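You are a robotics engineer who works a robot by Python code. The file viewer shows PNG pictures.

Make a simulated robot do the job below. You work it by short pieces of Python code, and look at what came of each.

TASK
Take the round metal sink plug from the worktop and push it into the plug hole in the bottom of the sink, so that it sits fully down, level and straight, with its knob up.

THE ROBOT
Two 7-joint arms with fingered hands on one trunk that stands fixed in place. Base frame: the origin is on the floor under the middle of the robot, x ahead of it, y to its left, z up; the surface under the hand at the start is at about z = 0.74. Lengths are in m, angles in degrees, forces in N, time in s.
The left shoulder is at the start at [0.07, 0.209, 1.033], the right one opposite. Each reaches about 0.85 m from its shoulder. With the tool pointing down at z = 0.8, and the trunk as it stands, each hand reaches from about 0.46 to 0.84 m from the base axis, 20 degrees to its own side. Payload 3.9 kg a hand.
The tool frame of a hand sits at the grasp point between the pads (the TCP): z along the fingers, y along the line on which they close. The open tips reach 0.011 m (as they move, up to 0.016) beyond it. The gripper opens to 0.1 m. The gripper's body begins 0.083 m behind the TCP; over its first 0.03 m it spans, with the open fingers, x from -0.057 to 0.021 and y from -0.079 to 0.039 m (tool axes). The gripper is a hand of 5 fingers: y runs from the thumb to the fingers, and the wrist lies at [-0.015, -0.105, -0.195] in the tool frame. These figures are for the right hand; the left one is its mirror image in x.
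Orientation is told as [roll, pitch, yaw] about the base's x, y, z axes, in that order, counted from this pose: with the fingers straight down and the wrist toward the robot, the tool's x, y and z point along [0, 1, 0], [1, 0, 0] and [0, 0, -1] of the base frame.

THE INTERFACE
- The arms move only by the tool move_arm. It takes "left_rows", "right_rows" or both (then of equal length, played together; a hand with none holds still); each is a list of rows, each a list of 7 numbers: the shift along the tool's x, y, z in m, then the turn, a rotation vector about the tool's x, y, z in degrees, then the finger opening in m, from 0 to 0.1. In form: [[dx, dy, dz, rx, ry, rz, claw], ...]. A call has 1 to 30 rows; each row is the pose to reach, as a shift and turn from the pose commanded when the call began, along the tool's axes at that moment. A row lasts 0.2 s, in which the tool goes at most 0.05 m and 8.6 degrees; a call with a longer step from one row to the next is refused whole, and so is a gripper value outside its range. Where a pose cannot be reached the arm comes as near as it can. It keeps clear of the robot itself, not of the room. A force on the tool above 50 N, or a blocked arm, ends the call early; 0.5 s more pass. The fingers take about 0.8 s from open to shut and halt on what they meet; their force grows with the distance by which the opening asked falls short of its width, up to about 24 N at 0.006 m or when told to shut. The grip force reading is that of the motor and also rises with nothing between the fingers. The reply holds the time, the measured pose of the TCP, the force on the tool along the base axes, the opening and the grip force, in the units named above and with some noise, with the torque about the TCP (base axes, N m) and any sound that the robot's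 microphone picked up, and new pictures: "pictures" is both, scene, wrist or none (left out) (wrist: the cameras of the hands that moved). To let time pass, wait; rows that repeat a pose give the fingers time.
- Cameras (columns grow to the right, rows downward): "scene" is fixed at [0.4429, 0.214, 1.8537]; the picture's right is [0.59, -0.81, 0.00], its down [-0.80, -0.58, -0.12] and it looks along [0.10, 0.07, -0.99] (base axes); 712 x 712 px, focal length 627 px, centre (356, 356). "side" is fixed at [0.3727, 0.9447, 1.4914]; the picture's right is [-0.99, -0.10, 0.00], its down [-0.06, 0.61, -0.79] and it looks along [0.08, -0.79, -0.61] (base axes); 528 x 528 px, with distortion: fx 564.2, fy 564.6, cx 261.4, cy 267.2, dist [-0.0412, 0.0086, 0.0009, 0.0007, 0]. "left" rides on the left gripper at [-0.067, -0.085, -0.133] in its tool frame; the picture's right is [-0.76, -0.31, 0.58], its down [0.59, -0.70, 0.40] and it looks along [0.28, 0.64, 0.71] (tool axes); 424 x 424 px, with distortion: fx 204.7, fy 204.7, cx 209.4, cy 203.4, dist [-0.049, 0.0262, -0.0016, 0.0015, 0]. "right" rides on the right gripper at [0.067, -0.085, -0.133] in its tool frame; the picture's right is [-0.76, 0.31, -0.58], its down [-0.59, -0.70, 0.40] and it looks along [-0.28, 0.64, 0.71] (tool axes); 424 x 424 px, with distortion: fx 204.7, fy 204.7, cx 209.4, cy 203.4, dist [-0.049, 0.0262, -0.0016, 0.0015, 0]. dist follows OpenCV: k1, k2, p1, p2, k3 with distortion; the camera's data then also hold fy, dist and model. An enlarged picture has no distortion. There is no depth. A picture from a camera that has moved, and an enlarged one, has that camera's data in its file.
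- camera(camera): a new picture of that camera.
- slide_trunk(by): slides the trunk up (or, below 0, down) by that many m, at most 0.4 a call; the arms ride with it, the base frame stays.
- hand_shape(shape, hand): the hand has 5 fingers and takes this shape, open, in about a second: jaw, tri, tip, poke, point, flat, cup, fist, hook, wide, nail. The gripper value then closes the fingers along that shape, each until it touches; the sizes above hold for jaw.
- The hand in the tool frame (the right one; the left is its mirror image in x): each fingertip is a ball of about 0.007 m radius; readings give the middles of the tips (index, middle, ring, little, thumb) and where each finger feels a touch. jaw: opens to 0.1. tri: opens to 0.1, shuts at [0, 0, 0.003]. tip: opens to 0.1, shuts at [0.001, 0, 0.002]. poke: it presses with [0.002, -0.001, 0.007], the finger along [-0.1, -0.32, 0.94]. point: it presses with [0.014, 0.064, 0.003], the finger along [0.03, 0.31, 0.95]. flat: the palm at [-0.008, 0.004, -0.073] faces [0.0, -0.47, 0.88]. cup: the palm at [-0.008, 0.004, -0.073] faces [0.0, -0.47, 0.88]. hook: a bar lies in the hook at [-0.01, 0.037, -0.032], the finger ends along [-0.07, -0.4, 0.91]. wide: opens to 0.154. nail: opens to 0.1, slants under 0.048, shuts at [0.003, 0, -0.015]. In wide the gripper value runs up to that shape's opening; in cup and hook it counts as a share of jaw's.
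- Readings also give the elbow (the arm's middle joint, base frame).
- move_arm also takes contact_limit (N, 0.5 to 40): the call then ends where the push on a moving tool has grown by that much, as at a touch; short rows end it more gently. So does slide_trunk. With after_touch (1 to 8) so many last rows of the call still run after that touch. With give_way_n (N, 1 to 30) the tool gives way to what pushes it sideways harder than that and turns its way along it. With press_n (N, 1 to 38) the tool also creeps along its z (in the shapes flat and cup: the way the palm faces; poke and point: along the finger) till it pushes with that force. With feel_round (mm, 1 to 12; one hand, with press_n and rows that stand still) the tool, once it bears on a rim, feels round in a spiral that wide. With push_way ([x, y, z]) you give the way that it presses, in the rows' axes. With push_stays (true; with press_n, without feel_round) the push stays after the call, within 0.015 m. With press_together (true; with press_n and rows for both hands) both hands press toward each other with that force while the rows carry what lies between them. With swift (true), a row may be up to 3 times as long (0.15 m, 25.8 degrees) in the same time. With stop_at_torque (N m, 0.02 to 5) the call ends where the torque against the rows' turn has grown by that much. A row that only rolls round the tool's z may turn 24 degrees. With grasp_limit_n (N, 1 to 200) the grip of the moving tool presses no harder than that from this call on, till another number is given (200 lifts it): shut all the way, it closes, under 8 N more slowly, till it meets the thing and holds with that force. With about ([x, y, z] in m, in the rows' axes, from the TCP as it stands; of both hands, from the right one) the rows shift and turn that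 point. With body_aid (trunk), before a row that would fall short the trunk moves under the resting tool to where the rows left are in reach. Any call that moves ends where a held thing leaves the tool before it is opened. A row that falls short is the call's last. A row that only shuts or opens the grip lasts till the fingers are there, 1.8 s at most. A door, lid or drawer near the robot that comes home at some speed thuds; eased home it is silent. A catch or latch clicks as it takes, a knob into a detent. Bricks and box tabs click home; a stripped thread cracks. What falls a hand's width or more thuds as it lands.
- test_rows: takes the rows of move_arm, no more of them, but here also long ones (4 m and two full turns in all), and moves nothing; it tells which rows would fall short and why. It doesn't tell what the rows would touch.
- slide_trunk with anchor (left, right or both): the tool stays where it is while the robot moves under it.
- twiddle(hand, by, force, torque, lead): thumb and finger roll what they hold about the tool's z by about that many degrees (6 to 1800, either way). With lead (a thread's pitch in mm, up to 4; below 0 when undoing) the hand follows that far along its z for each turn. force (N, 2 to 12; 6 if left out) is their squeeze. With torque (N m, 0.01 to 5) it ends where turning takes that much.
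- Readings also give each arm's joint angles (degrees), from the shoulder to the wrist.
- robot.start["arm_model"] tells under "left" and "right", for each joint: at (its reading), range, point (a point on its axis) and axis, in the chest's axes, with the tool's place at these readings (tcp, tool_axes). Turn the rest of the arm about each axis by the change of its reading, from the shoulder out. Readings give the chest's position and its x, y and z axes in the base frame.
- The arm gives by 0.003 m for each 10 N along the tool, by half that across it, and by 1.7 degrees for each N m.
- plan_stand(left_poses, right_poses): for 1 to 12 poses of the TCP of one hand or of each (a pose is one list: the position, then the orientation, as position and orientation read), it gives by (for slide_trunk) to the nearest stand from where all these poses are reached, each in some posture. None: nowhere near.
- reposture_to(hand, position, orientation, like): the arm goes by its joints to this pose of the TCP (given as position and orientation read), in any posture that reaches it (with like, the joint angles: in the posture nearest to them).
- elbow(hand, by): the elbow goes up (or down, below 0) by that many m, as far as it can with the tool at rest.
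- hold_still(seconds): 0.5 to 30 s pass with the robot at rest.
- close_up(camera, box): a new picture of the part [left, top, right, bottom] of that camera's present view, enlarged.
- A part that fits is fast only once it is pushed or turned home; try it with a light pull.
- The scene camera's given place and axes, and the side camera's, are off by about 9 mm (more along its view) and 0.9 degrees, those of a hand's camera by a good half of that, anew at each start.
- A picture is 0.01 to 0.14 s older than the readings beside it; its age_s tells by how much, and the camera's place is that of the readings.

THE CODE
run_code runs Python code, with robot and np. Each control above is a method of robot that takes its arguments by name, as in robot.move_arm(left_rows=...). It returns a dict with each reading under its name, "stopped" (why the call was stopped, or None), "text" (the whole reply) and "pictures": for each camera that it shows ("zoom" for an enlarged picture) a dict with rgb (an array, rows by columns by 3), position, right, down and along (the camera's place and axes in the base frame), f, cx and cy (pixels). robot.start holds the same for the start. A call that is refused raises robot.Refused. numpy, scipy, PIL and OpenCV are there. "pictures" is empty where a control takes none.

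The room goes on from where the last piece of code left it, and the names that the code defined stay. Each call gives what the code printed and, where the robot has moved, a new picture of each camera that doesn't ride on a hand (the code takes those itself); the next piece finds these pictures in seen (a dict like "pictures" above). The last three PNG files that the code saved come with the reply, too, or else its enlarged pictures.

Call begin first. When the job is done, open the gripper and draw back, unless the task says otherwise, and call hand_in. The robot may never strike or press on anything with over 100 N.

Request:
begin()

```text
The code runs in /workdir/runs/start0.
t: 0.0
left_position: [0.3892, 0.455, 1.2057]
left_orientation: [0.0, 0.1, 24.0]
left_wrist_force: [-0.1, 0.5, -0.8]
left_torque: [0.0, -0.02, -0.01]
left_finger_gap: 0.0998
left_finger_force: 0.0
left_shape: jaw
left_fingertips: [[-0.0065, 0.0547, 0.0004], [0.0108, 0.0568, 0.0045], [0.0281, 0.0579, -0.0006], [0.0429, 0.0545, -0.0207], [-0.0001, -0.0579, 0.0028]]
left_joint angles: [164.3, 76.6, 72.5, 92.0, -32.1, -151.4, 92.6]
left_elbow: [0.1006, 0.4829, 1.1191]
right_position: [0.5995, 0.0001, 1.1526]
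right_orientation: [0.0, 0.1, 24.0]
right_wrist_force: [-0.4, 0.1, -0.1]
right_torque: [-0.01, -0.01, -0.01]
right_finger_gap: 0.0995
right_finger_force: 0.0
right_shape: jaw
right_fingertips: [[0.0055, 0.0548, 0.0001], [-0.0112, 0.0576, 0.0044], [-0.0281, 0.0564, 0.0], [-0.0429, 0.0531, -0.0209], [-0.0005, -0.0576, 0.0031]]
right_joint angles: [153.3, 5.8, 38.5, 64.6, -6.3, -70.4, 27.8]
right_elbow: [0.2209, -0.2192, 1.2804]
trunk travel left (down, up): [-0.675, 0.165]
chest position: [0.001, 0.0005, 1.033]
chest axes: [[1.0, 0.0, 0.0], [0.0, 1.0, 0.0], [0.0, 0.0, 1.0]]
at 0 s; pictures: scene, side
```

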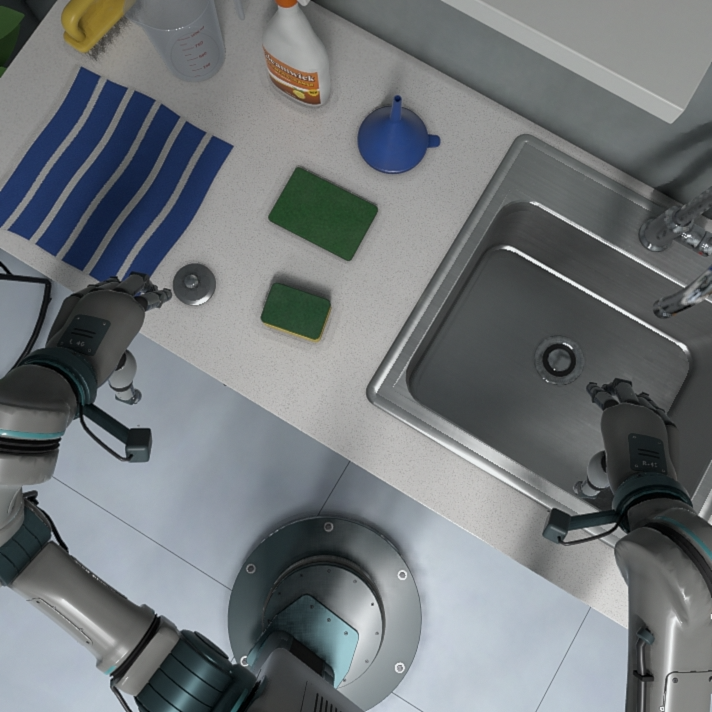

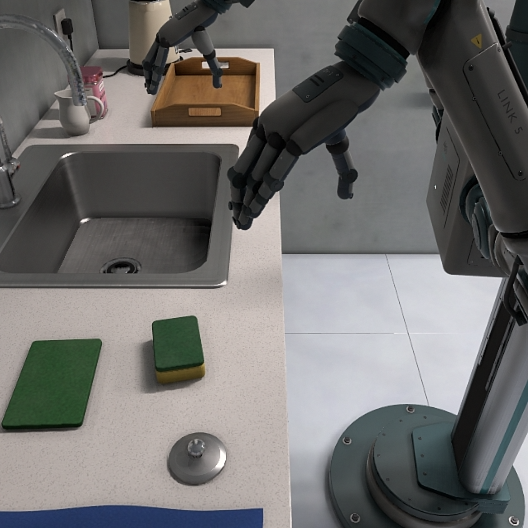

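```python
import numpy as np, cv2, json
from PIL import Image
print(robot.start.keys())
for k,v in robot.start['pictures'].items():
    print(k,{a:b for a,b in v.items() if a!='rgb'})
def save(p,name): Image.fromarray(np.asarray(p['rgb']).astype(np.uint8)).save(name)
z1=robot.close_up(camera='scene',box=[154,244,234,324]); save(z1['pictures']['zoom'],'a1.png')
z2=robot.close_up(camera='scene',box=[518,320,598,400]); save(z2['pictures']['zoom'],'a2.png')
z3=robot.close_up(camera='side',box=[152,412,242,502]); save(z3['pictures']['zoom'],'a3.png')
for z in (z1,z2,z3):
    print({a:b for a,b in z['pictures']['zoom'].items() if a!='rgb'}, z['pictures']['zoom']['rgb'].shape)
print(robot.start['arm_model'])
```

```text
dict_keys(['stopped', 'text', 't', 'left_position', 'left_orientation', 'left_wrist_force', 'left_torque', 'left_finger_gap', 'left_finger_force', 'left_shape', 'left_fingertips', 'left_joint angles', 'left_elbow', 'right_position', 'right_orientation', 'right_wrist_force', 'right_torque', 'right_finger_gap', 'right_finger_force', 'right_shape', 'right_fingertips', 'right_joint angles', 'right_elbow', 'trunk travel left (down, up)', 'chest position', 'chest axes', 'pictures', 'arm_model'])
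scene {'position': array([0.4429, 0.214 , 1.8537]), 'right': array([ 0.5857, -0.8105,  0.    ]), 'down': array([-0.8043, -0.5812, -0.1236]), 'along': array([ 0.1002,  0.0724, -0.9923]), 'f': 627.4, 'cx': 356.0, 'cy': 356.0, 'age_s': 0.095}
right {'position': array([0.4925, 0.0255, 1.2844]), 'right': array([ 0.5882, -0.5654,  0.5782]), 'down': array([-0.4007, -0.8248, -0.399 ]), 'along': array([ 0.7025,  0.0029, -0.7117]), 'f': 204.7, 'cx': 209.4, 'cy': 203.4, 'fy': 204.7, 'dist': array([-0.049 ,  0.0262, -0.0016,  0.0015,  0.    ]), 'model': 'radial', 'age_s': 0.034}
left {'position': array([0.3366, 0.3586, 1.3396]), 'right': array([ 0.0287, -0.8158, -0.5777]), 'down': array([-0.8819,  0.2513, -0.3987]), 'along': array([ 0.4705,  0.5209, -0.7122]), 'f': 204.7, 'cx': 209.4, 'cy': 203.4, 'fy': 204.7, 'dist': array([-0.049 ,  0.0262, -0.0016,  0.0015,  0.    ]), 'model': 'radial', 'age_s': 0.03}
side {'position': array([0.3727, 0.9447, 1.4914]), 'right': array([-0.9945, -0.1046,  0.    ]), 'down': array([-0.064 ,  0.6089, -0.7907]), 'along': array([ 0.0827, -0.7864, -0.6122]), 'f': 564.2, 'cx': 261.4, 'cy': 267.2, 'fy': 564.6, 'dist': array([-0.0412,  0.0086,  0.0009,  0.0007,  0.    ]), 'model': 'radial', 'age_s': 0.081}
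{'position': array([0.4429, 0.214 , 1.8537]), 'right': array([ 0.5857, -0.8105,  0.    ]), 'down': array([-0.8043, -0.5812, -0.1236]), 'along': array([ 0.1002,  0.0724, -0.9923]), 'f': 5583.6, 'cx': 1797.8, 'cy': 996.8, 'age_s': 0.095} (712, 712, 3)
{'position': array([0.4429, 0.214 , 1.8537]), 'right': array([ 0.5857, -0.8105,  0.    ]), 'down': array([-0.8043, -0.5812, -0.1236]), 'along': array([ 0.1002,  0.0724, -0.9923]), 'f': 5583.6, 'cx': -1441.8, 'cy': 320.4, 'age_s': 0.095} (712, 712, 3)
{'position': array([0.3727, 0.9447, 1.4914]), 'right': array([-0.9945, -0.1046,  0.    ]), 'down': array([-0.064 ,  0.6089, -0.7907]), 'along': array([ 0.0827, -0.7864, -0.6122]), 'f': 3260.7, 'cx': 639.1, 'cy': -838.2, 'age_s': 0.081} (528, 528, 3)
{'left': {'at': [164.32, 76.65, 72.49, 91.99, -32.08, -151.44, 92.63], 'range': [[-66.0, 170.0], [-23.0, 147.0], [-147.0, 147.0], [2.0, 144.0], [-164.0, 164.0], [-164.0, 164.0], [-172.0, 172.0]], 'point': [[0.07, 0.1395, 0.0], [0.07, 0.2087, 0.0], [0.0754, 0.2928, 0.0192], [0.104, 0.4825, 0.0882], [0.1644, 0.4838, 0.1823], [0.2876, 0.4256, 0.3664], [0.3179, 0.4391, 0.3225]], 'axis': [[0.0, -1.0, 0.0], [-0.9628, 0.0, 0.2703], [-0.0624, -0.973, -0.2224], [0.8391, 0.0695, -0.5396], [-0.5379, 0.254, -0.8038], [-0.922, -0.3676, -0.1214], [-0.5497, -0.2454, 0.7985]], 'slides': [False, False, False, False, False, False, False], 'tcp': [0.3898, 0.4548, 0.1715], 'tool_axes': [[-0.4072, 0.9133, 0.0004], [0.9134, 0.4072, 0.0003], [0.0001, 0.0004, -1.0]]}, 'right': {'at': [153.29, 5.84, 38.53, 64.56, -6.32, -70.41, 27.77], 'range': [[-66.0, 170.0], [-23.0, 147.0], [-147.0, 147.0], [2.0, 144.0], [-164.0, 164.0], [-164.0, 164.0], [-172.0, 172.0]], 'point': [[0.07, -0.1395, 0.0], [0.07, -0.2088, 0.0], [0.1086, -0.2176, 0.0768], [0.2204, -0.2197, 0.2473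], [0.3146, -0.1747, 0.2873], [0.5091, -0.0565, 0.3138], [0.5393, -0.0431, 0.2699]], 'axis': [[0.0, -1.0, 0.0], [0.8933, 0.0, -0.4494], [0.4471, -0.1018, 0.8887], [-0.5207, 0.7782, 0.3511], [0.8488, 0.5159, 0.1154], [0.8814, -0.4459, -0.1559], [0.5504, 0.2452, -0.7981]], 'slides': [False, False, False, False, False, False, False], 'tcp': [0.5992, 0.0, 0.1189], 'tool_axes': [[-0.4073, 0.9133, -0.0003], [0.9133, 0.4073, 0.0009], [0.0009, 0.0001, -1.0]]}}
at 0 s; pictures: a1.png, a2.png, a3.png
```

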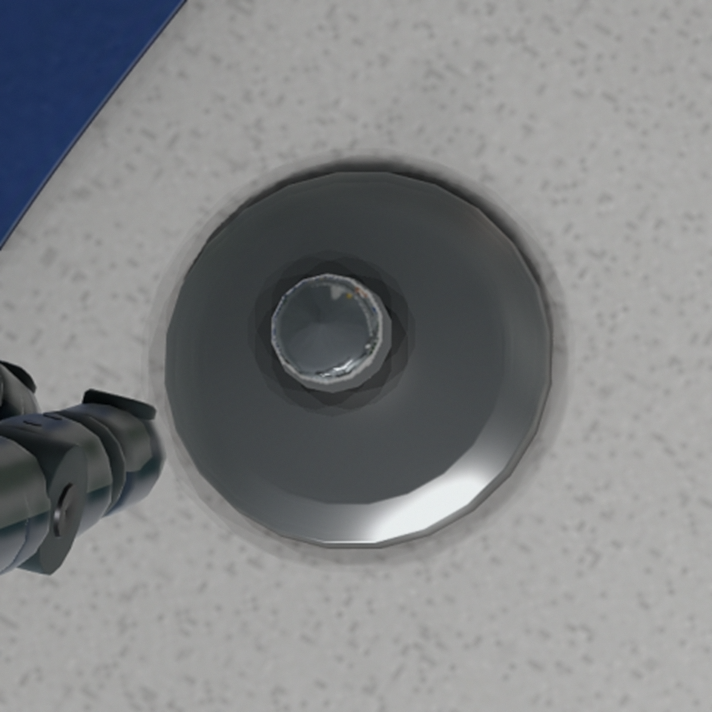

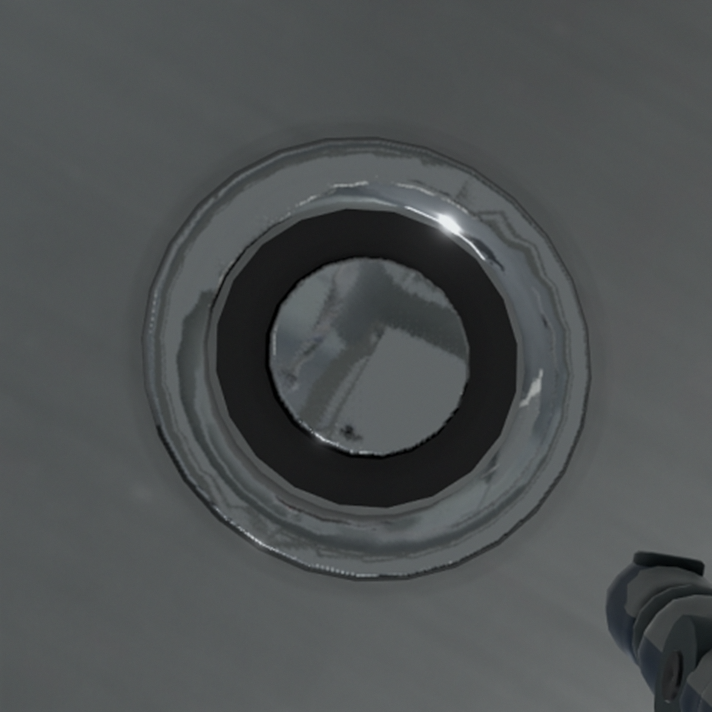

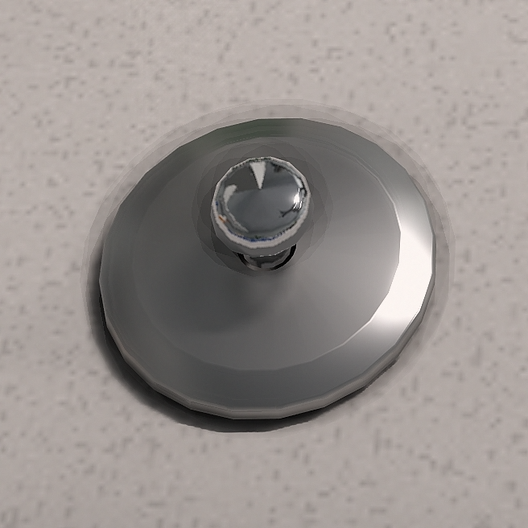

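```python
def ray(p,u,v):
    fx=p['f']; fy=p.get('fy',fx)
    if 'dist' in p and p['dist'] is not None:
        K=np.array([[fx,0,p['cx']],[0,fy,p['cy']],[0,0,1.]])
        x,y=cv2.undistortPoints(np.array([[[u,v]]],float),K,np.array(p['dist'],float))[0,0]
    else:
        x=(u-p['cx'])/fx; y=(v-p['cy'])/fy
    d=np.array(p['right'])*x+np.array(p['down'])*y+np.array(p['along'])
    return np.array(p['position'],float), d/np.linalg.norm(d)
def onz(p,u,v,z):
    o,d=ray(p,u,v); return o+d*(z-o[2])/d[2]
def tri(rs):
    A=np.zeros((3,3));b=np.zeros(3)
    for o,d in rs:
        M=np.eye(3)-np.outer(d,d);A+=M;b+=M@o
    X=np.linalg.solve(A,b)
    return X,[np.linalg.norm(np.cross(X-o,d)) for o,d in rs]
def proj(p,X):
    X=np.atleast_2d(X)-np.array(p['position'])
    c=np.stack([X@np.array(p['right']),X@np.array(p['down']),X@np.array(p['along'])],1)
    K=np.array([[p['f'],0,p['cx']],[0,p.get('fy',p['f']),p['cy']],[0,0,1.]])
    D=np.array(p['dist'],float) if 'dist' in p else np.zeros(5)
    return cv2.projectPoints(c,np.zeros(3),np.zeros(3),K,D)[0][:,0]
Z1,Z2,Z3=[z['pictures']['zoom'] for z in (z1,z2,z3)]
print('knob top',tri([ray(Z1,326,328),ray(Z3,260,198)]))
print('disc',tri([ray(Z1,358,359),ray(Z3,267,268)]))
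S=robot.start['pictures']['scene'];D=robot.start['pictures']['side']
print('hole',tri([ray(Z2,367,358),ray(D,121,267)]))
print('pad corners',tri([ray(S,349,261),ray(D,102,339)]),tri([ray(S,268,219),ray(D,82,427)]))
z4=robot.close_up(camera='side',box=[80,226,160,306]); save(z4['pictures']['zoom'],'a1.png')
l=robot.camera(camera='left'); save(l['pictures']['left'],'a2.png')
r=robot.camera(camera='right'); save(r['pictures']['right'],'a3.png')
```

```text
knob top (array([0.48745398, 0.55644739, 0.91466693]), [np.float64(0.004112933484416693), np.float64(0.004112933484416627)])
disc (array([0.48745302, 0.55706539, 0.89101992]), [np.float64(0.004212958665761484), np.float64(0.0042129586657617115)])
hole (array([ 0.77542218, -0.00425471,  0.72753803]), [np.float64(0.00977897474752507), np.float64(0.00977897474752482)])
pad corners (array([0.66089202, 0.38187777, 0.90030755]), [np.float64(0.007043016515103983), np.float64(0.007043016515104209)]) (array([0.64185566, 0.5283072 , 0.88996073]), [np.float64(0.005661428446906583), np.float64(0.005661428446906513)])
at 0 s; pictures: a1.png, a2.png, a3.png
```

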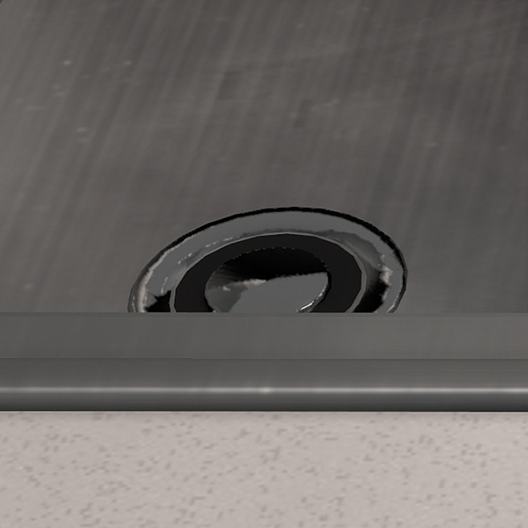

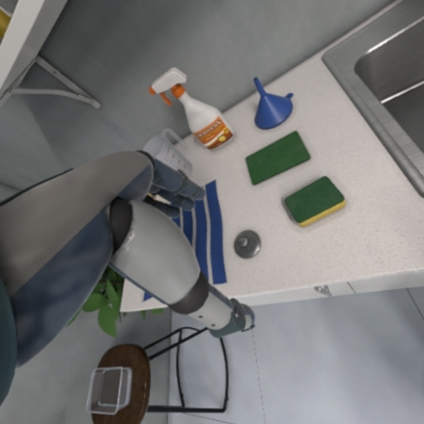

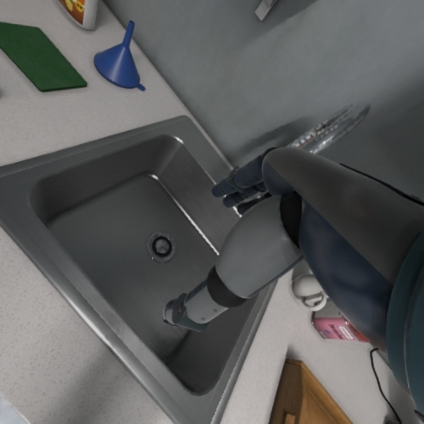

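```python
from scipy.spatial.transform import Rotation as Ro
R0=np.array([[0,1,0],[1,0,0],[0,0,-1.]]).T
def Rof(o): return Ro.from_euler('xyz',o,degrees=True).as_matrix()@R0
def oof(R): return Ro.from_matrix(R@R0.T).as_euler('xyz',degrees=True)
L=l['pictures']['left'];Rr=r['pictures']['right']
print('tap end',tri([ray(S,662,308),ray(D,79,101)]))
print('tap base',tri([ray(S,655,236),ray(D,5,203)]))
print('hole',tri([ray(Z2,367,358),ray(D,121,270),ray(Rr,161,247)]), tri([ray(Z2,367,358),ray(Rr,161,247)]))
print('plug',tri([ray(Z1,358,359),ray(Z3,267,268),ray(L,247,244)]))
for n,uv in dict(fl=(368,396),bl=(524,133),fr=(600,538),infl=(405,385),inbl=(515,203),tr=(690,362)).items(): print(n,onz(S,*uv,0.89).round(3))
for yaw in (24,10,0,-10,-20,-30):
    a=robot.plan_stand(left_poses=[[0.487,0.557,0.91,0,0,24],[0.775,0,0.75,0,0,yaw],[0.775,0,0.98,0,0,yaw]])
    print(yaw,a['text'])
```

```text
tap end (array([0.79193484, 0.00490361, 1.10933965]), [np.float64(0.009688400743827631), np.float64(0.009688400743827472)])
tap base (array([0.98739819, 0.01523027, 0.8895388 ]), [np.float64(0.012788189165303688), np.float64(0.012788189165303542)])
hole (array([ 0.77667575, -0.00132537,  0.72310496]), [np.float64(0.011238278148103418), np.float64(0.008358181724853328), np.float64(0.0036269856052858394)]) (array([0.75104556, 0.00392318, 0.77751485]), [np.float64(0.00026914140147266515), np.float64(0.00026914140147267653)])
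plug (array([0.48592331, 0.56057016, 0.89655104]), [np.float64(0.006521091059132697), np.float64(0.004649093635398205), np.float64(0.00537555792174528)])
fl [0.501 0.233 0.89 ]
bl [0.995 0.277 0.89 ]
fr [ 0.532 -0.172  0.89 ]
infl [0.548 0.197 0.89 ]
inbl [0.888 0.223 0.89 ]
tr [ 0.835 -0.14   0.89 ]
24 by: None
10 by: None
0 by: None
-10 by: None
-20 by: None
-30 by: None
at 0 s; pictures: scene, side
```

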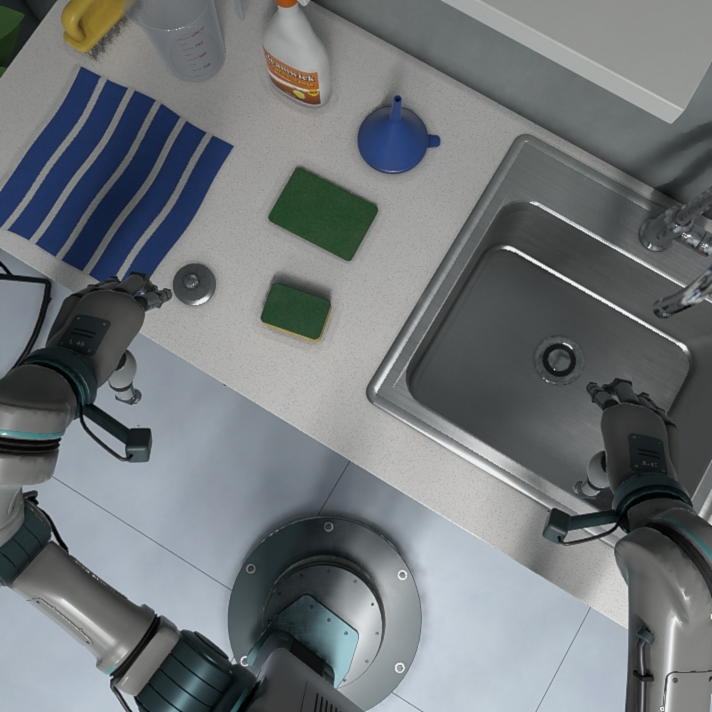

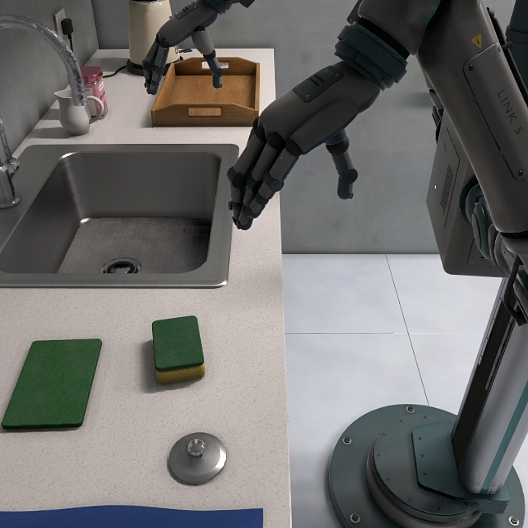

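```python
def ps(hand,poses):
    a=robot.plan_stand(**{hand+'_poses':poses}); return a.get('by')
for yaw in (45,24,0,-24): print('plug L',yaw,ps('left',[[0.487,0.557,0.91,0,0,yaw]]),'R',ps('right',[[0.487,0.557,0.91,0,0,yaw]]))
for x in (0.775,0.76):
  for yaw in (24,0,-15,-30,-45):
    print('hole',x,yaw,'L',[ps('left',[[x,0,z,0,0,yaw]]) for z in (0.75,0.85,0.95)],'R',[ps('right',[[x,0,z,0,0,-yaw]]) for z in (0.75,0.85,0.95)])
```

```text
plug L 45 0.0 R None
plug L 24 0.0 R None
plug L 0 0.0 R None
plug L -24 0.0 R None
hole 0.775 24 L [None, None, None] R [None, None, None]
hole 0.775 0 L [None, None, None] R [None, None, None]
hole 0.775 -15 L [None, None, None] R [None, None, None]
hole 0.775 -30 L [None, None, None] R [None, None, None]
hole 0.775 -45 L [None, None, None] R [None, None, None]
hole 0.76 24 L [None, None, None] R [None, None, None]
hole 0.76 0 L [None, None, None] R [None, None, None]
hole 0.76 -15 L [None, None, None] R [None, None, None]
hole 0.76 -30 L [None, None, None] R [None, None, None]
hole 0.76 -45 L [None, None, None] R [None, None, None]
at 0 s; pictures: scene, side
```

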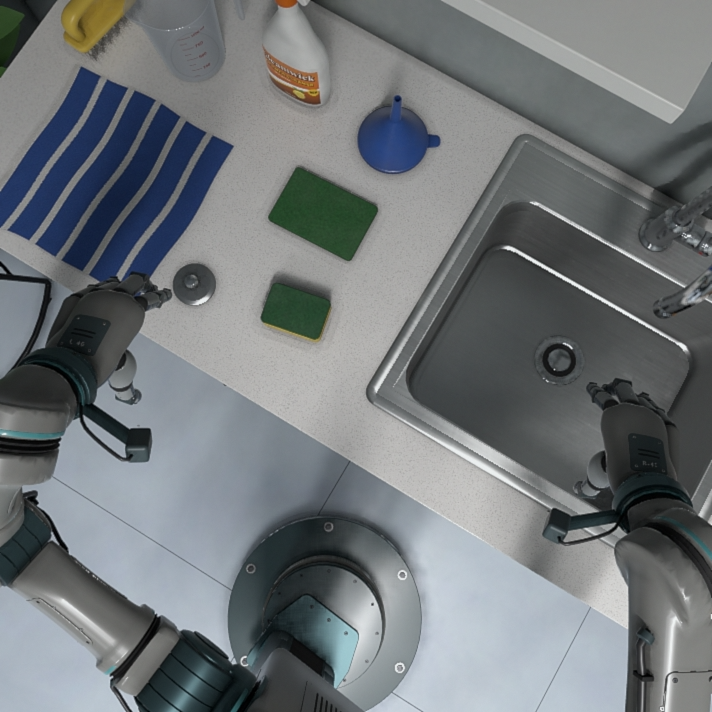

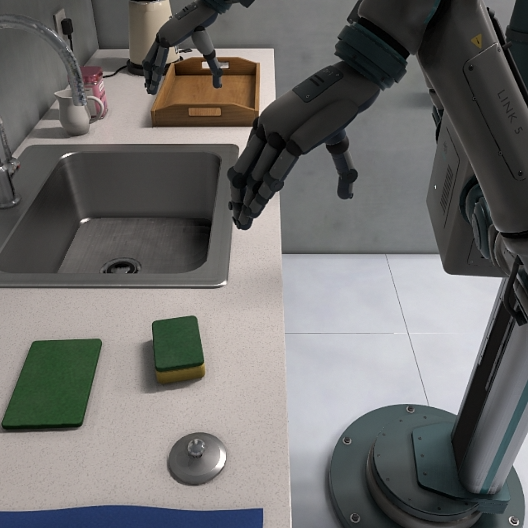

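```python
print(onz(Z2,367,358,0.74),onz(Rr,161,247,0.74),onz(D,121,270,0.74))
AM=robot.start['arm_model']
def fk(hand,q,chest=np.array([0.001,0.0005,1.033]),pts=False):
    m=AM[hand]; R=np.eye(3); t=np.zeros(3); P=[]
    for i in range(7):
        a=np.array(m['axis'][i]); a=a/np.linalg.norm(a); p=np.array(m['point'][i])
        P.append(R@p+t+chest)
        Ri=Ro.from_rotvec(a*np.radians(q[i]-m['at'][i])).as_matrix()
        t=t+R@(p-Ri@p); R=R@Ri
    X=R@np.array(m['tcp'])+t+chest; A=R@np.array(m['tool_axes']).T
    return (X,A,np.array(P)) if pts else (X,A)
X,A,P=fk('left',AM['left']['at'],pts=True); print(X,oof(A)); print(P.round(3)); print(((P-X)@A).round(3))
print([np.linalg.norm(P[i]-P[j]).round(3) for i,j in ((1,3),(3,5),(1,5))])
for x in (0.70,0.72,0.74,0.75):
    print(x,[(yaw,ps('left',[[x,0,0.76,0,0,yaw]])) for yaw in (15,0,-15,-30)])
for pitch in (-5,-10,-20,-30):
    print(pitch,[(yaw,ps('left',[[0.77,0,0.76,0,pitch,yaw]])) for yaw in (15,0,-15,-30)])
```

```text
[ 0.7619618  -0.00363512  0.74      ] [0.76997965 0.00255676 0.74      ] [0.77593634 0.02107763 0.74      ]
[0.3908 0.4553 1.2045] [ 2.07592712e-02 -1.58767849e-02  2.40288049e+01]
[[0.071 0.14  1.033]
 [0.071 0.209 1.033]
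 [0.076 0.293 1.052]
 [0.105 0.483 1.121]
 [0.165 0.484 1.215]
 [0.289 0.426 1.399]
 [0.319 0.44  1.356]]
[[-0.158 -0.421  0.171]
 [-0.095 -0.392  0.171]
 [-0.02  -0.353  0.152]
 [ 0.142 -0.25   0.083]
 [ 0.118 -0.194 -0.011]
 [ 0.015 -0.105 -0.195]
 [ 0.015 -0.072 -0.151]]
[np.float64(0.29), np.float64(0.338), np.float64(0.478)]
0.7 [(15, 0.0), (0, 0.0), (-15, 0.0), (-30, 0.0)]
0.72 [(15, 0.0), (0, 0.0), (-15, 0.0), (-30, 0.0)]
0.74 [(15, None), (0, None), (-15, None), (-30, None)]
0.75 [(15, None), (0, None), (-15, None), (-30, None)]
-5 [(15, None), (0, None), (-15, None), (-30, None)]
-10 [(15, None), (0, -0.1), (-15, -0.1), (-30, None)]
-20 [(15, -0.1), (0, -0.1), (-15, -0.1), (-30, -0.1)]
-30 [(15, -0.1), (0, -0.1), (-15, -0.1), (-30, -0.1)]
at 0 s; pictures: scene, side
```

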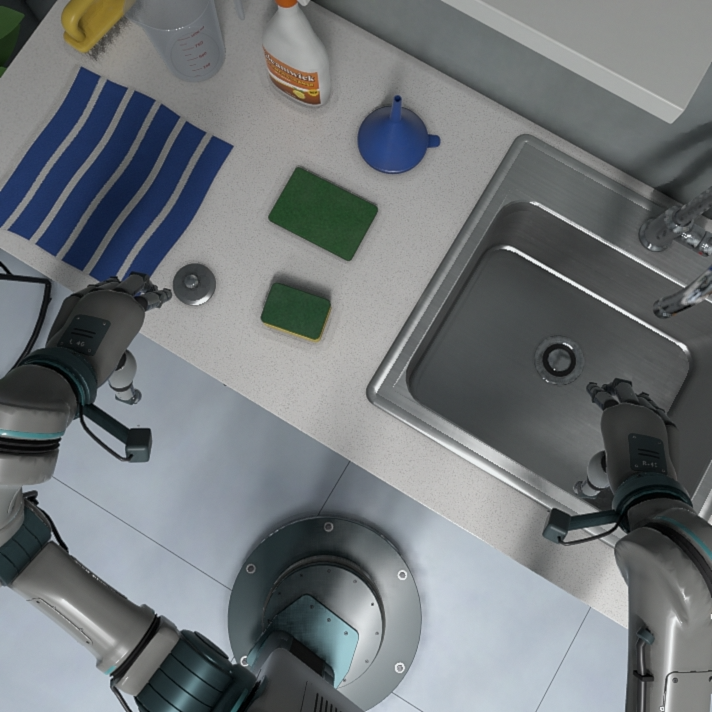

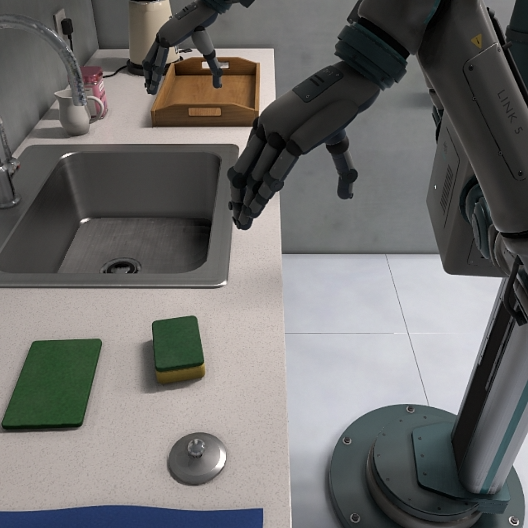

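```python
for q4 in (2,10,20,30,40,50):
    q=list(AM['left']['at']); q[3]=q4; X,A,P=fk('left',q,pts=True); print(q4,np.linalg.norm(P[1]-P[5]).round(4),end='; ')
print()
ST=dict(robot.start)
def upd(a):
    for k,v in a.items():
        if k not in('pictures',): ST[k]=v
    return a
def pose(h): return np.array(ST[h+'_position'],float),Rof(ST[h+'_orientation'])
def brief(a,h='left'):
    print('t',a.get('t'),'stop',a.get('stopped'),'|',*[f"{k}={a.get(h+'_'+k)}" for k in('position','orientation','wrist_force','torque','finger_gap','finger_force','elbow')],'chest',a.get('chest position'))
GR={'left':0.1,'right':0.1}
def rows_to(h,p,R,g=None,step=0.03,ang=6,n=None):
    p0,Rc=pose(h); g=GR[h] if g is None else g
    d=Rc.T@(np.array(p,float)-p0); rv=Ro.from_matrix(Rc.T@R).as_rotvec(degrees=True)
    if n is None: n=int(max(1,np.ceil(np.linalg.norm(d)/step),np.ceil(np.linalg.norm(rv)/ang)))
    return [[*map(float,d*(i/n)),*map(float,rv*(i/n)),g] for i in range(1,n+1)]
def go(h,p,o,g=None,step=0.03,ang=6,show=True,**kw):
    R=o if np.shape(o)==(3,3) else Rof(o)
    rows=rows_to(h,p,R,g,step,ang)
    if g is not None: GR[h]=g
    a=upd(robot.move_arm(**{h+'_rows':rows},**kw))
    if show: brief(a,h)
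    return a
def test(h,p,o,step=0.03):
    R=o if np.shape(o)==(3,3) else Rof(o)
    rows=rows_to(h,p,R,None,step,6)
    return robot.test_rows(**{h+'_rows':rows})['text']
def grip(h,g,n=1,**kw):
    GR[h]=g
    return upd(robot.move_arm(**{h+'_rows':[[0,0,0,0,0,0,g]]*n},**kw))
for sh in ('tip','tri','nail'):
    a=upd(robot.hand_shape(shape=sh,hand='left'))
    for g in (0.04,0.02,0.012):
        a=grip('left',g); print(sh,g,a['left_finger_gap'],a['left_fingertips'])
    save(robot.camera(camera='left')['pictures']['left'],f's_{sh}.png')
print(a['text'])
```

```text
2 0.6259; 10 0.6278; 20 0.6258; 30 0.6192; 40 0.6078; 50 0.5919; 
tip 0.04 0.0357 [[-0.0002, 0.0272, 0.0037], [0.0089, -0.0126, -0.0321], [0.0238, -0.017, -0.0412], [0.0332, -0.016, -0.0489], [0.0002, -0.0275, 0.0031]]
tip 0.02 0.0082 [[-0.0016, 0.0037, 0.001], [0.0087, -0.0132, -0.0352], [0.0237, -0.0172, -0.0428], [0.0323, -0.0181, -0.051], [-0.0009, -0.0079, -0.0014]]
tip 0.012 0.0127 [[-0.0005, 0.0131, 0.0033], [0.0088, -0.0119, -0.0327], [0.0239, -0.017, -0.0409], [0.0343, -0.0161, -0.0494], [0.0002, -0.0139, 0.0034]]
tri 0.04 0.0396 [[-0.0076, 0.0269, 0.0044], [0.0093, 0.0272, 0.0046], [0.0239, -0.017, -0.0409], [0.0325, -0.0161, -0.0487], [-0.0001, -0.0272, 0.0022]]
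tri 0.02 0.0198 [[-0.0084, 0.0165, 0.0036], [0.0085, 0.0163, 0.0036], [0.0239, -0.017, -0.0409], [0.0325, -0.0161, -0.0487], [0.0005, -0.017, 0.0034]]
tri 0.012 0.0118 [[-0.0088, 0.0129, 0.0036], [0.008, 0.013, 0.0044], [0.0239, -0.017, -0.0409], [0.0323, -0.0157, -0.0499], [0.0, -0.0117, 0.0028]]
nail 0.04 0.0407 [[-0.0009, 0.0265, -0.0141], [0.0096, -0.0118, -0.0326], [0.0242, -0.0155, -0.0409], [0.0343, -0.015, -0.0494], [-0.0015, -0.0268, -0.0139]]
nail 0.02 0.0201 [[-0.0032, 0.0176, -0.0152], [0.008, -0.0109, -0.0321], [0.0242, -0.0169, -0.0405], [0.033, -0.0162, -0.0487], [-0.0019, -0.0181, -0.0148]]
nail 0.012 0.0073 [[-0.0036, 0.0073, -0.0157], [0.0079, -0.0121, -0.0331], [0.0235, -0.0169, -0.043], [0.033, -0.016, -0.0496], [-0.0029, -0.0101, -0.0165]]
t: 18.2
left_position: [0.3891, 0.455, 1.2057]
left_orientation: [0.0, 0.1, 24.0]
left_wrist_force: [0.8, -0.4, -0.2]
left_mean force: [0.26, 0.02, 0.02]
left_torque: [0.01, -0.03, 0.0]
left_finger_gap: 0.0073
left_finger_force: 0.1
left_shape: nail
left_fingertips: [[-0.0036, 0.0073, -0.0157], [0.0079, -0.0121, -0.0331], [0.0235, -0.0169, -0.043], [0.033, -0.016, -0.0496], [-0.0029, -0.0101, -0.0165]]
left_joint angles: [164.3, 76.6, 72.5, 92.0, -32.1, -151.4, 92.6]
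left_elbow: [0.1006, 0.4829, 1.1191]
right_position: [0.5995, -0.0, 1.1526]
right_orientation: [0.0, 0.1, 24.0]
right_wrist_force: [0.7, 0.2, 0.2]
right_mean force: [0.2, 0.01, 0.31]
right_torque: [-0.02, -0.02, -0.01]
right_finger_gap: 0.0995
right_finger_force: 0.1
right_shape: jaw
right_fingertips: [[0.0055, 0.0548, 0.0001], [-0.0112, 0.0576, 0.0044], [-0.0281, 0.0564, 0.0], [-0.0429, 0.0531, -0.0209], [-0.0005, -0.0576, 0.0031]]
right_joint angles: [153.3, 5.8, 38.5, 64.6, -6.3, -70.4, 27.8]
right_elbow: [0.2209, -0.2192, 1.2804]
left joints allow a turn about the tool's z of: [80.0, -20.0]
trunk travel left (down, up): [-0.675, 0.165]
chest position: [0.001, 0.0005, 1.033]
chest axes: [[1.0, 0.0, 0.0], [0.0, 1.0, 0.0], [0.0, 0.0, 1.0]]
at 18 s; pictures: scene, side, s_tip.png, s_tri.png, s_nail.png
```

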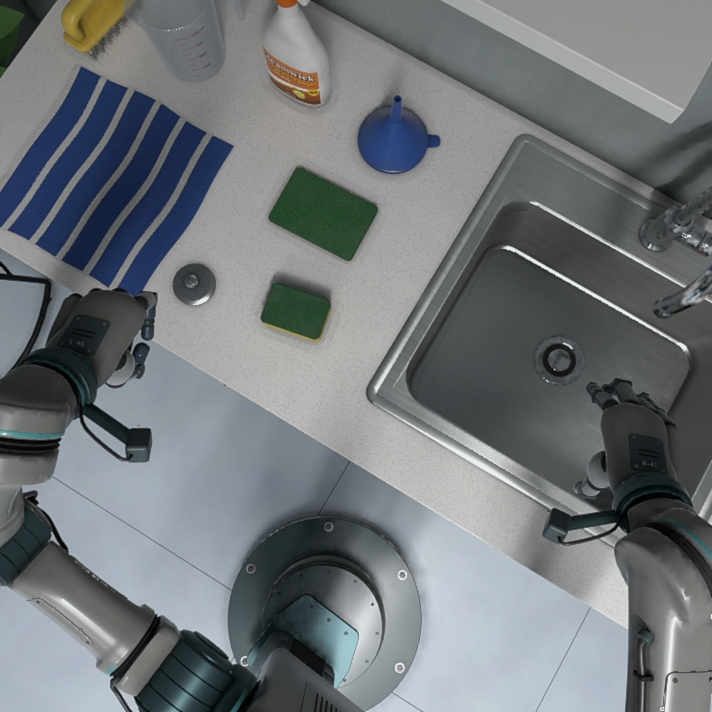

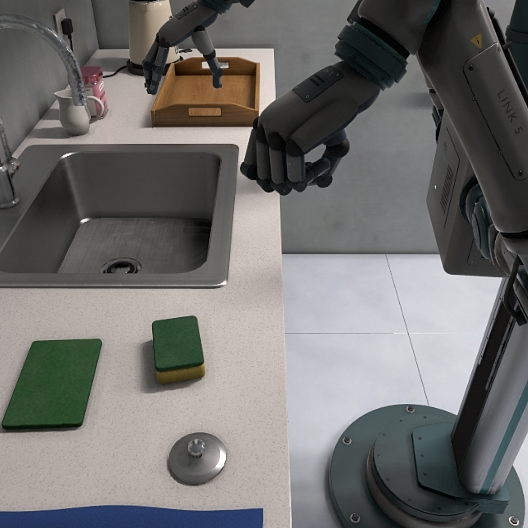

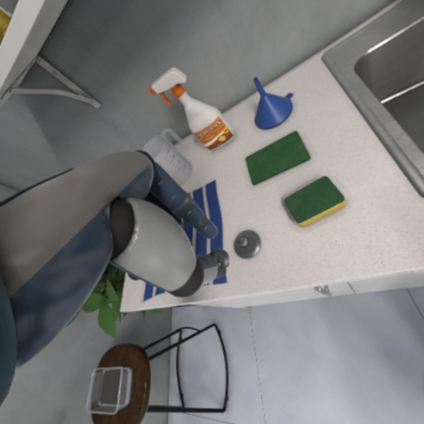

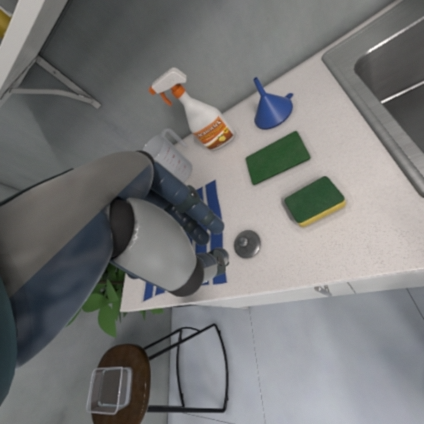

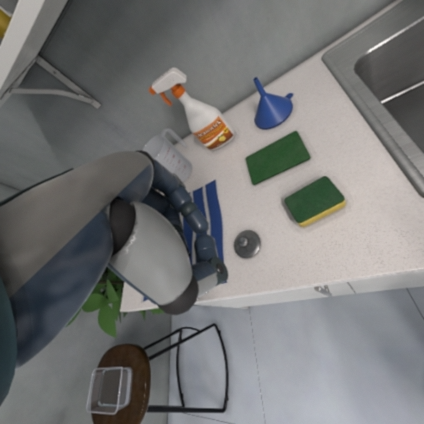

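```python
upd(robot.hand_shape(shape='tri',hand='left')); grip('left',0.05)
def zoom_at(cam,X,half,name=None):
    p=robot.camera(camera=cam)['pictures'][cam]
    u,v=proj(p,X)[0]; W=p['rgb'].shape[0]
    u=float(np.clip(u,half,W-half)); v=float(np.clip(v,half,W-half))
    z=robot.close_up(camera=cam,box=[int(u-half),int(v-half),int(u-half)+2*half,int(v-half)+2*half])['pictures']['zoom']
    if name: save(z,name)
    return p,z
H=np.array([0.767,0,0.74])
print(test('right',[0.62,-0.07,0.98],[0,0,24]))
go('right',[0.62,-0.07,0.98],[0,0,24],g=0.03)
p1,h1=zoom_at('right',H,36,'a1.png'); save(p1,'a2.png')
```

```text
every row is in reach
right fingertips at the last pose, as now bent (base frame): [[0.668, -0.042, 0.98], [0.677, -0.057, 0.976], [0.684, -0.072, 0.98], [0.686, -0.088, 1.001], [0.567, -0.093, 0.977]]
t 22.6 stop None | position=[0.62, -0.0685, 0.9796] orientation=[0.2, 0.0, 24.2] wrist_force=[-0.1, 0.1, -0.2] torque=[0.01, -0.05, 0.01] finger_gap=0.0276 finger_force=0.0 elbow=[0.2373, -0.2715, 1.2599] chest [0.0011, 0.0003, 1.033]
at 23 s; pictures: scene, side, a1.png, a2.png
```

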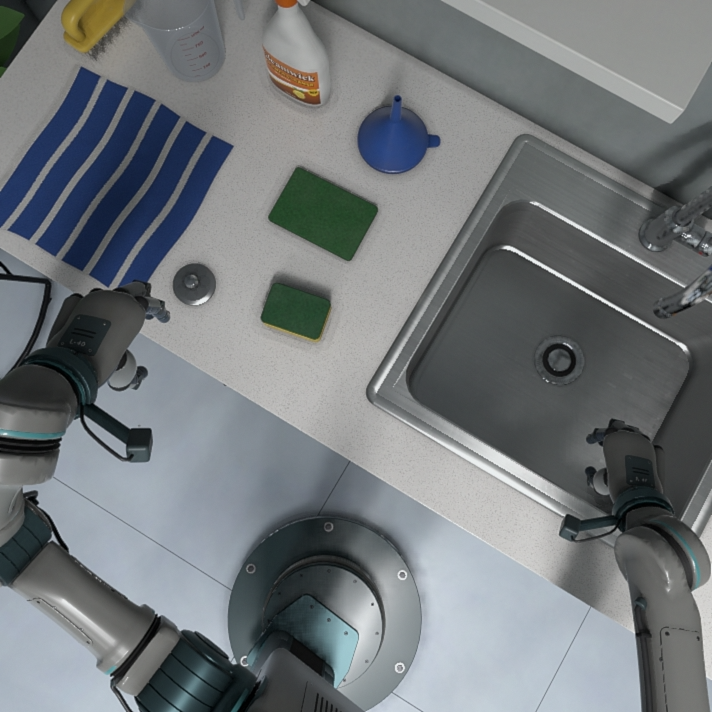

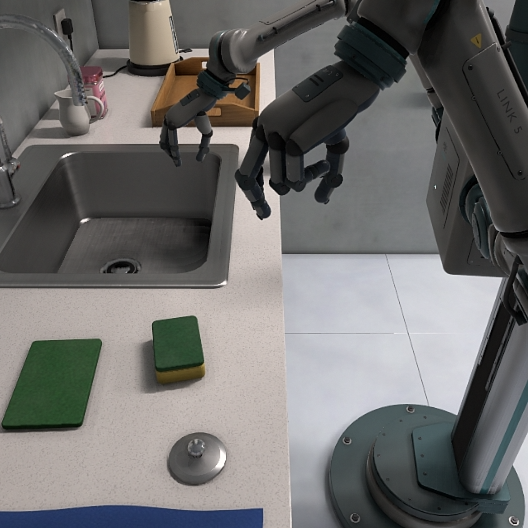

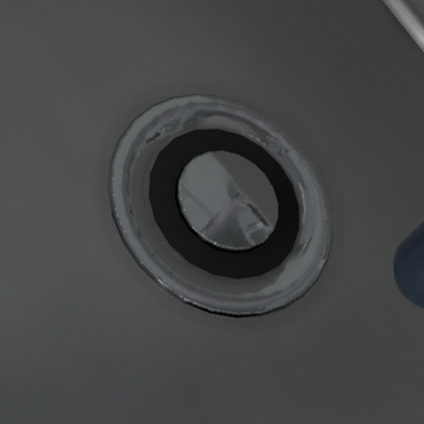

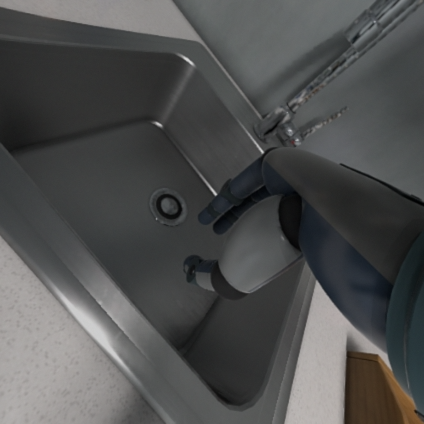

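```python
print(test('right',[0.69,-0.07,0.88],[0,0,24]))
go('right',[0.68,-0.07,0.88],[0,0,24],contact_limit=8)
p2,h2=zoom_at('right',H,42,'a1.png'); save(p2,'a2.png')
```

```text
every row is in reach
right fingertips at the last pose, as now bent (base frame): [[0.708, -0.057, 0.876], [0.715, -0.073, 0.876], [0.723, -0.087, 0.88], [0.731, -0.101, 0.892], [0.67, -0.081, 0.877]]
t 27.6 stop None | position=[0.6832, -0.0705, 0.8809] orientation=[-0.1, 0.0, 24.0] wrist_force=[-0.2, -0.3, -0.2] torque=[0.0, 0.01, 0.04] finger_gap=0.0274 finger_force=0.0 elbow=[0.3027, -0.2525, 1.1989] chest [0.0011, 0.0005, 1.033]
at 28 s; pictures: scene, side, a1.png, a2.png
```

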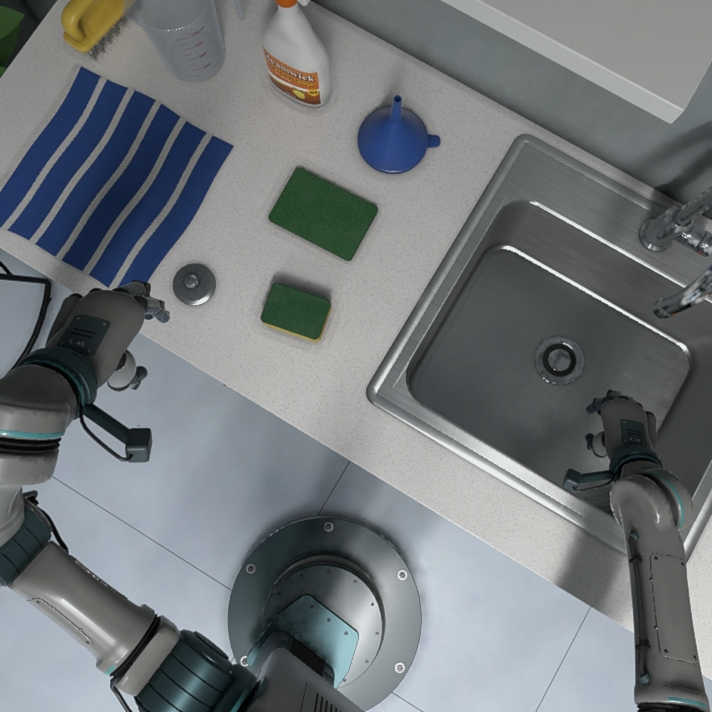

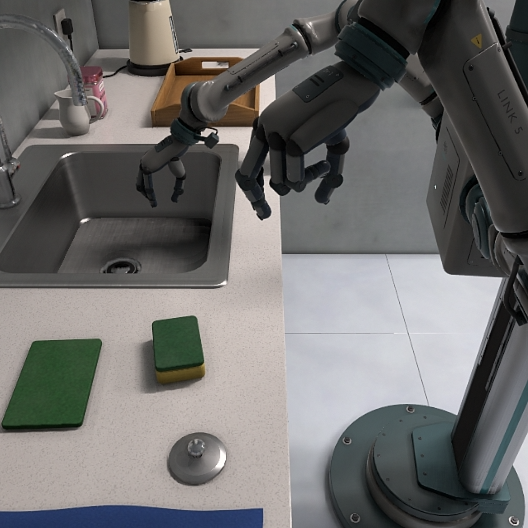

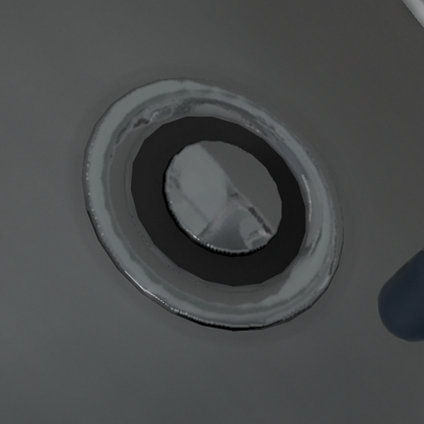

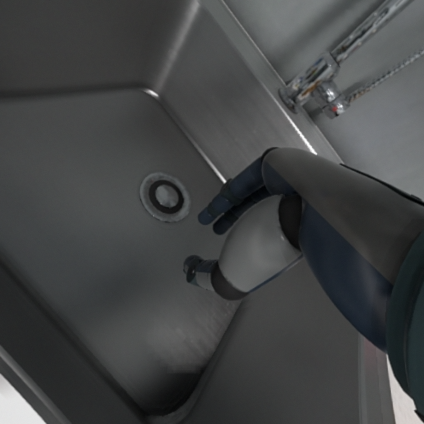

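```python
go('right',[0.67,0.03,0.89],[0,0,15],contact_limit=8)
p3,h3=zoom_at('right',H,46,'a1.png')
go('right',[0.69,-0.11,0.86],[0,0,40],contact_limit=8)
p4,h4=zoom_at('right',H,46,'a2.png')
def dark_contours(z,th=42):
    g=cv2.GaussianBlur(cv2.cvtColor(np.asarray(z['rgb']).astype(np.uint8),cv2.COLOR_RGB2GRAY),(0,0),1.0)
    m=(g<th).astype(np.uint8)
    cs,hi=cv2.findContours(m,cv2.RETR_CCOMP,cv2.CHAIN_APPROX_NONE)
    best=None
    for i,c in enumerate(cs):
        if hi[0][i][3]>=0 and cv2.contourArea(c)>1000:
            best=(cs[hi[0][i][3]][:,0].astype(float),c[:,0].astype(float))
    return best
for z in (h1,h2,h3,h4,Z2):
    o,i=dark_contours(z,50)
    out=[]
    for c in (o,i):
        Pn=np.array([onz(z,u,v,0.74) for u,v in c[::3]])[:,:2]
        A=np.c_[2*Pn,np.ones(len(Pn))]; s=np.linalg.lstsq(A,(Pn**2).sum(1),rcond=None)[0]
        rr=np.sqrt(s[2]+s[0]**2+s[1]**2); out.append((s[:2].round(4),round(rr,4),np.std(np.linalg.norm(Pn-s[:2],axis=1)).round(4)))
    print(z['position'],out)
```

```text
t 32.0 stop None | position=[0.6678, 0.0296, 0.8884] orientation=[-0.2, 0.1, 15.1] wrist_force=[-0.3, -0.1, 0.2] torque=[-0.02, 0.02, 0.01] finger_gap=0.0274 finger_force=0.1 elbow=[0.2887, -0.152, 1.2105] chest [0.001, 0.0006, 1.033]
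t 38.2 stop None | position=[0.6895, -0.1084, 0.8613] orientation=[0.0, -0.3, 39.6] wrist_force=[-0.1, 0.2, 0.1] torque=[0.02, 0.01, 0.0] finger_gap=0.0274 finger_force=0.0 elbow=[0.3146, -0.3096, 1.1489] chest [0.0016, -0.0002, 1.0338]
[ 0.5135 -0.044   1.1136] [(array([0.7739, 0.0022]), np.float64(0.0309), np.float64(0.0002)), (array([0.7753, 0.0027]), np.float64(0.0205), np.float64(0.0002))]
[ 0.5761 -0.0458  1.0129] [(array([0.7726, 0.0037]), np.float64(0.0304), np.float64(0.0002)), (array([0.7741, 0.0044]), np.float64(0.0205), np.float64(0.0002))]
[0.5674 0.0693 1.021 ] [(array([ 0.8399, -0.0027]), np.float64(0.0706), np.float64(0.0232)), (array([8.258e-01, 3.000e-04]), np.float64(0.0191), np.float64(0.0078))]
[ 0.5803 -0.113   0.9937] [(array([0.7734, 0.0027]), np.float64(0.0309), np.float64(0.0002)), (array([0.7747, 0.004 ]), np.float64(0.0205), np.float64(0.0003))]
[0.4429 0.214  1.8537] [(array([ 0.7619, -0.0034]), np.float64(0.03), np.float64(0.0003)), (array([ 0.7626, -0.0037]), np.float64(0.0201), np.float64(0.0001))]
at 38 s; pictures: scene, side, a1.png, a2.png
```

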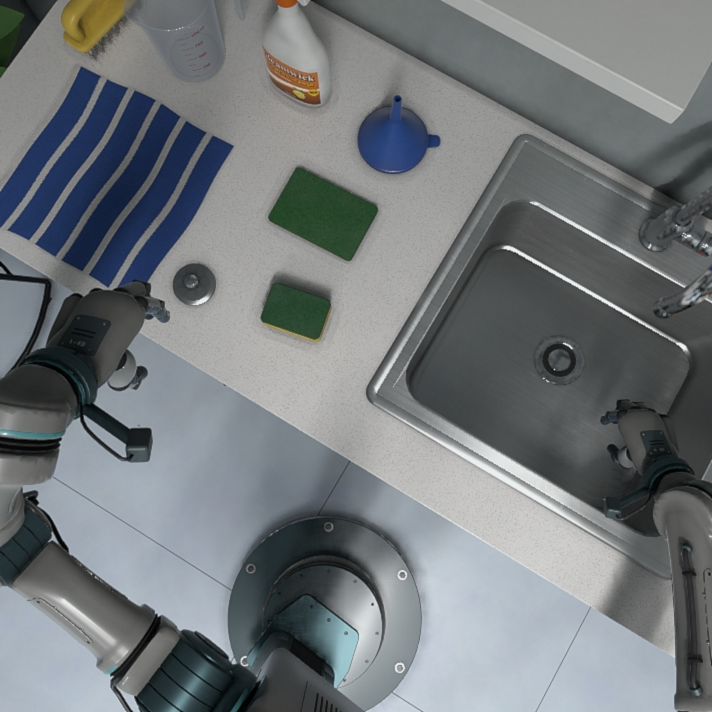

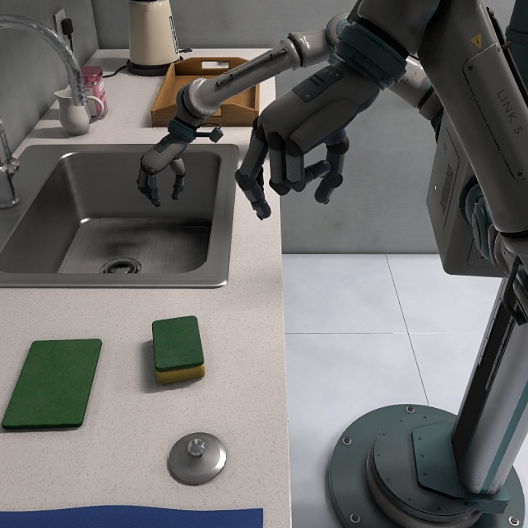

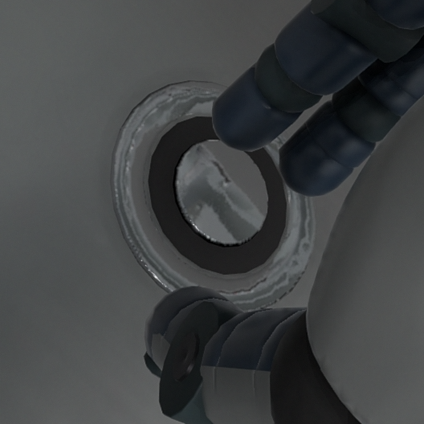

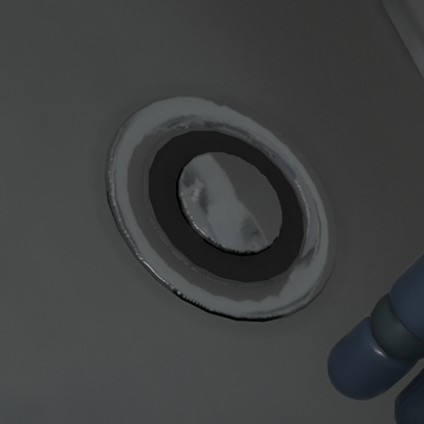

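```python
go('right',[0.66,-0.12,1.0],[0,0,45])
print(test('right',[0.66,-0.22,1.02],[0,0,55]))
go('right',[0.66,-0.22,1.02],[0,0,55])
PL=np.array([0.487,0.559,0.90])
print(test('left',[0.46,0.56,1.03],[0,-10,24]))
go('left',[0.46,0.56,1.03],[0,-10,24])
pl1,k1=zoom_at('left',PL,40,'a1.png'); save(pl1,'a2.png')
save(robot.camera(camera='right')['pictures']['right'],'a3.png')
```

```text
t 39.6 stop None | position=[0.659, -0.122, 0.999] orientation=[-0.2, -0.2, 45.2] wrist_force=[0.1, -0.2, 0.1] torque=[0.02, 0.03, 0.0] finger_gap=0.0274 finger_force=0.1 elbow=[0.2792, -0.3286, 1.1958] chest [0.0014, -0.0003, 1.034]
every row is in reach
right fingertips at the last pose, as now bent (base frame): [[0.668, -0.199, 1.016], [0.682, -0.209, 1.016], [0.696, -0.217, 1.02], [0.71, -0.225, 1.031], [0.648, -0.239, 1.017]]
t 40.8 stop None | position=[0.6622, -0.2205, 1.0214] orientation=[0.2, 0.2, 55.1] wrist_force=[-0.4, -0.1, -0.1] torque=[-0.03, -0.04, 0.01] finger_gap=0.0274 finger_force=0.1 elbow=[0.2827, -0.3517, 1.1694] chest [0.0014, -0.0001, 1.034]
every row is in reach
left fingertips at the last pose, as now bent (base frame): [[0.494, 0.565, 1.031], [0.487, 0.581, 1.031], [0.429, 0.572, 1.067], [0.425, 0.581, 1.075], [0.432, 0.547, 1.021]]
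t 42.8 stop None | position=[0.4623, 0.5612, 1.0298] orientation=[-0.1, -9.9, 23.9] wrist_force=[-0.1, 1.1, -0.4] torque=[-0.01, 0.02, -0.01] finger_gap=0.0495 finger_force=0.1 elbow=[0.0632, 0.4949, 0.9952] chest [0.0012, 0.0001, 1.0336]
at 43 s; pictures: scene, side, a1.png, a2.png, a3.png
```

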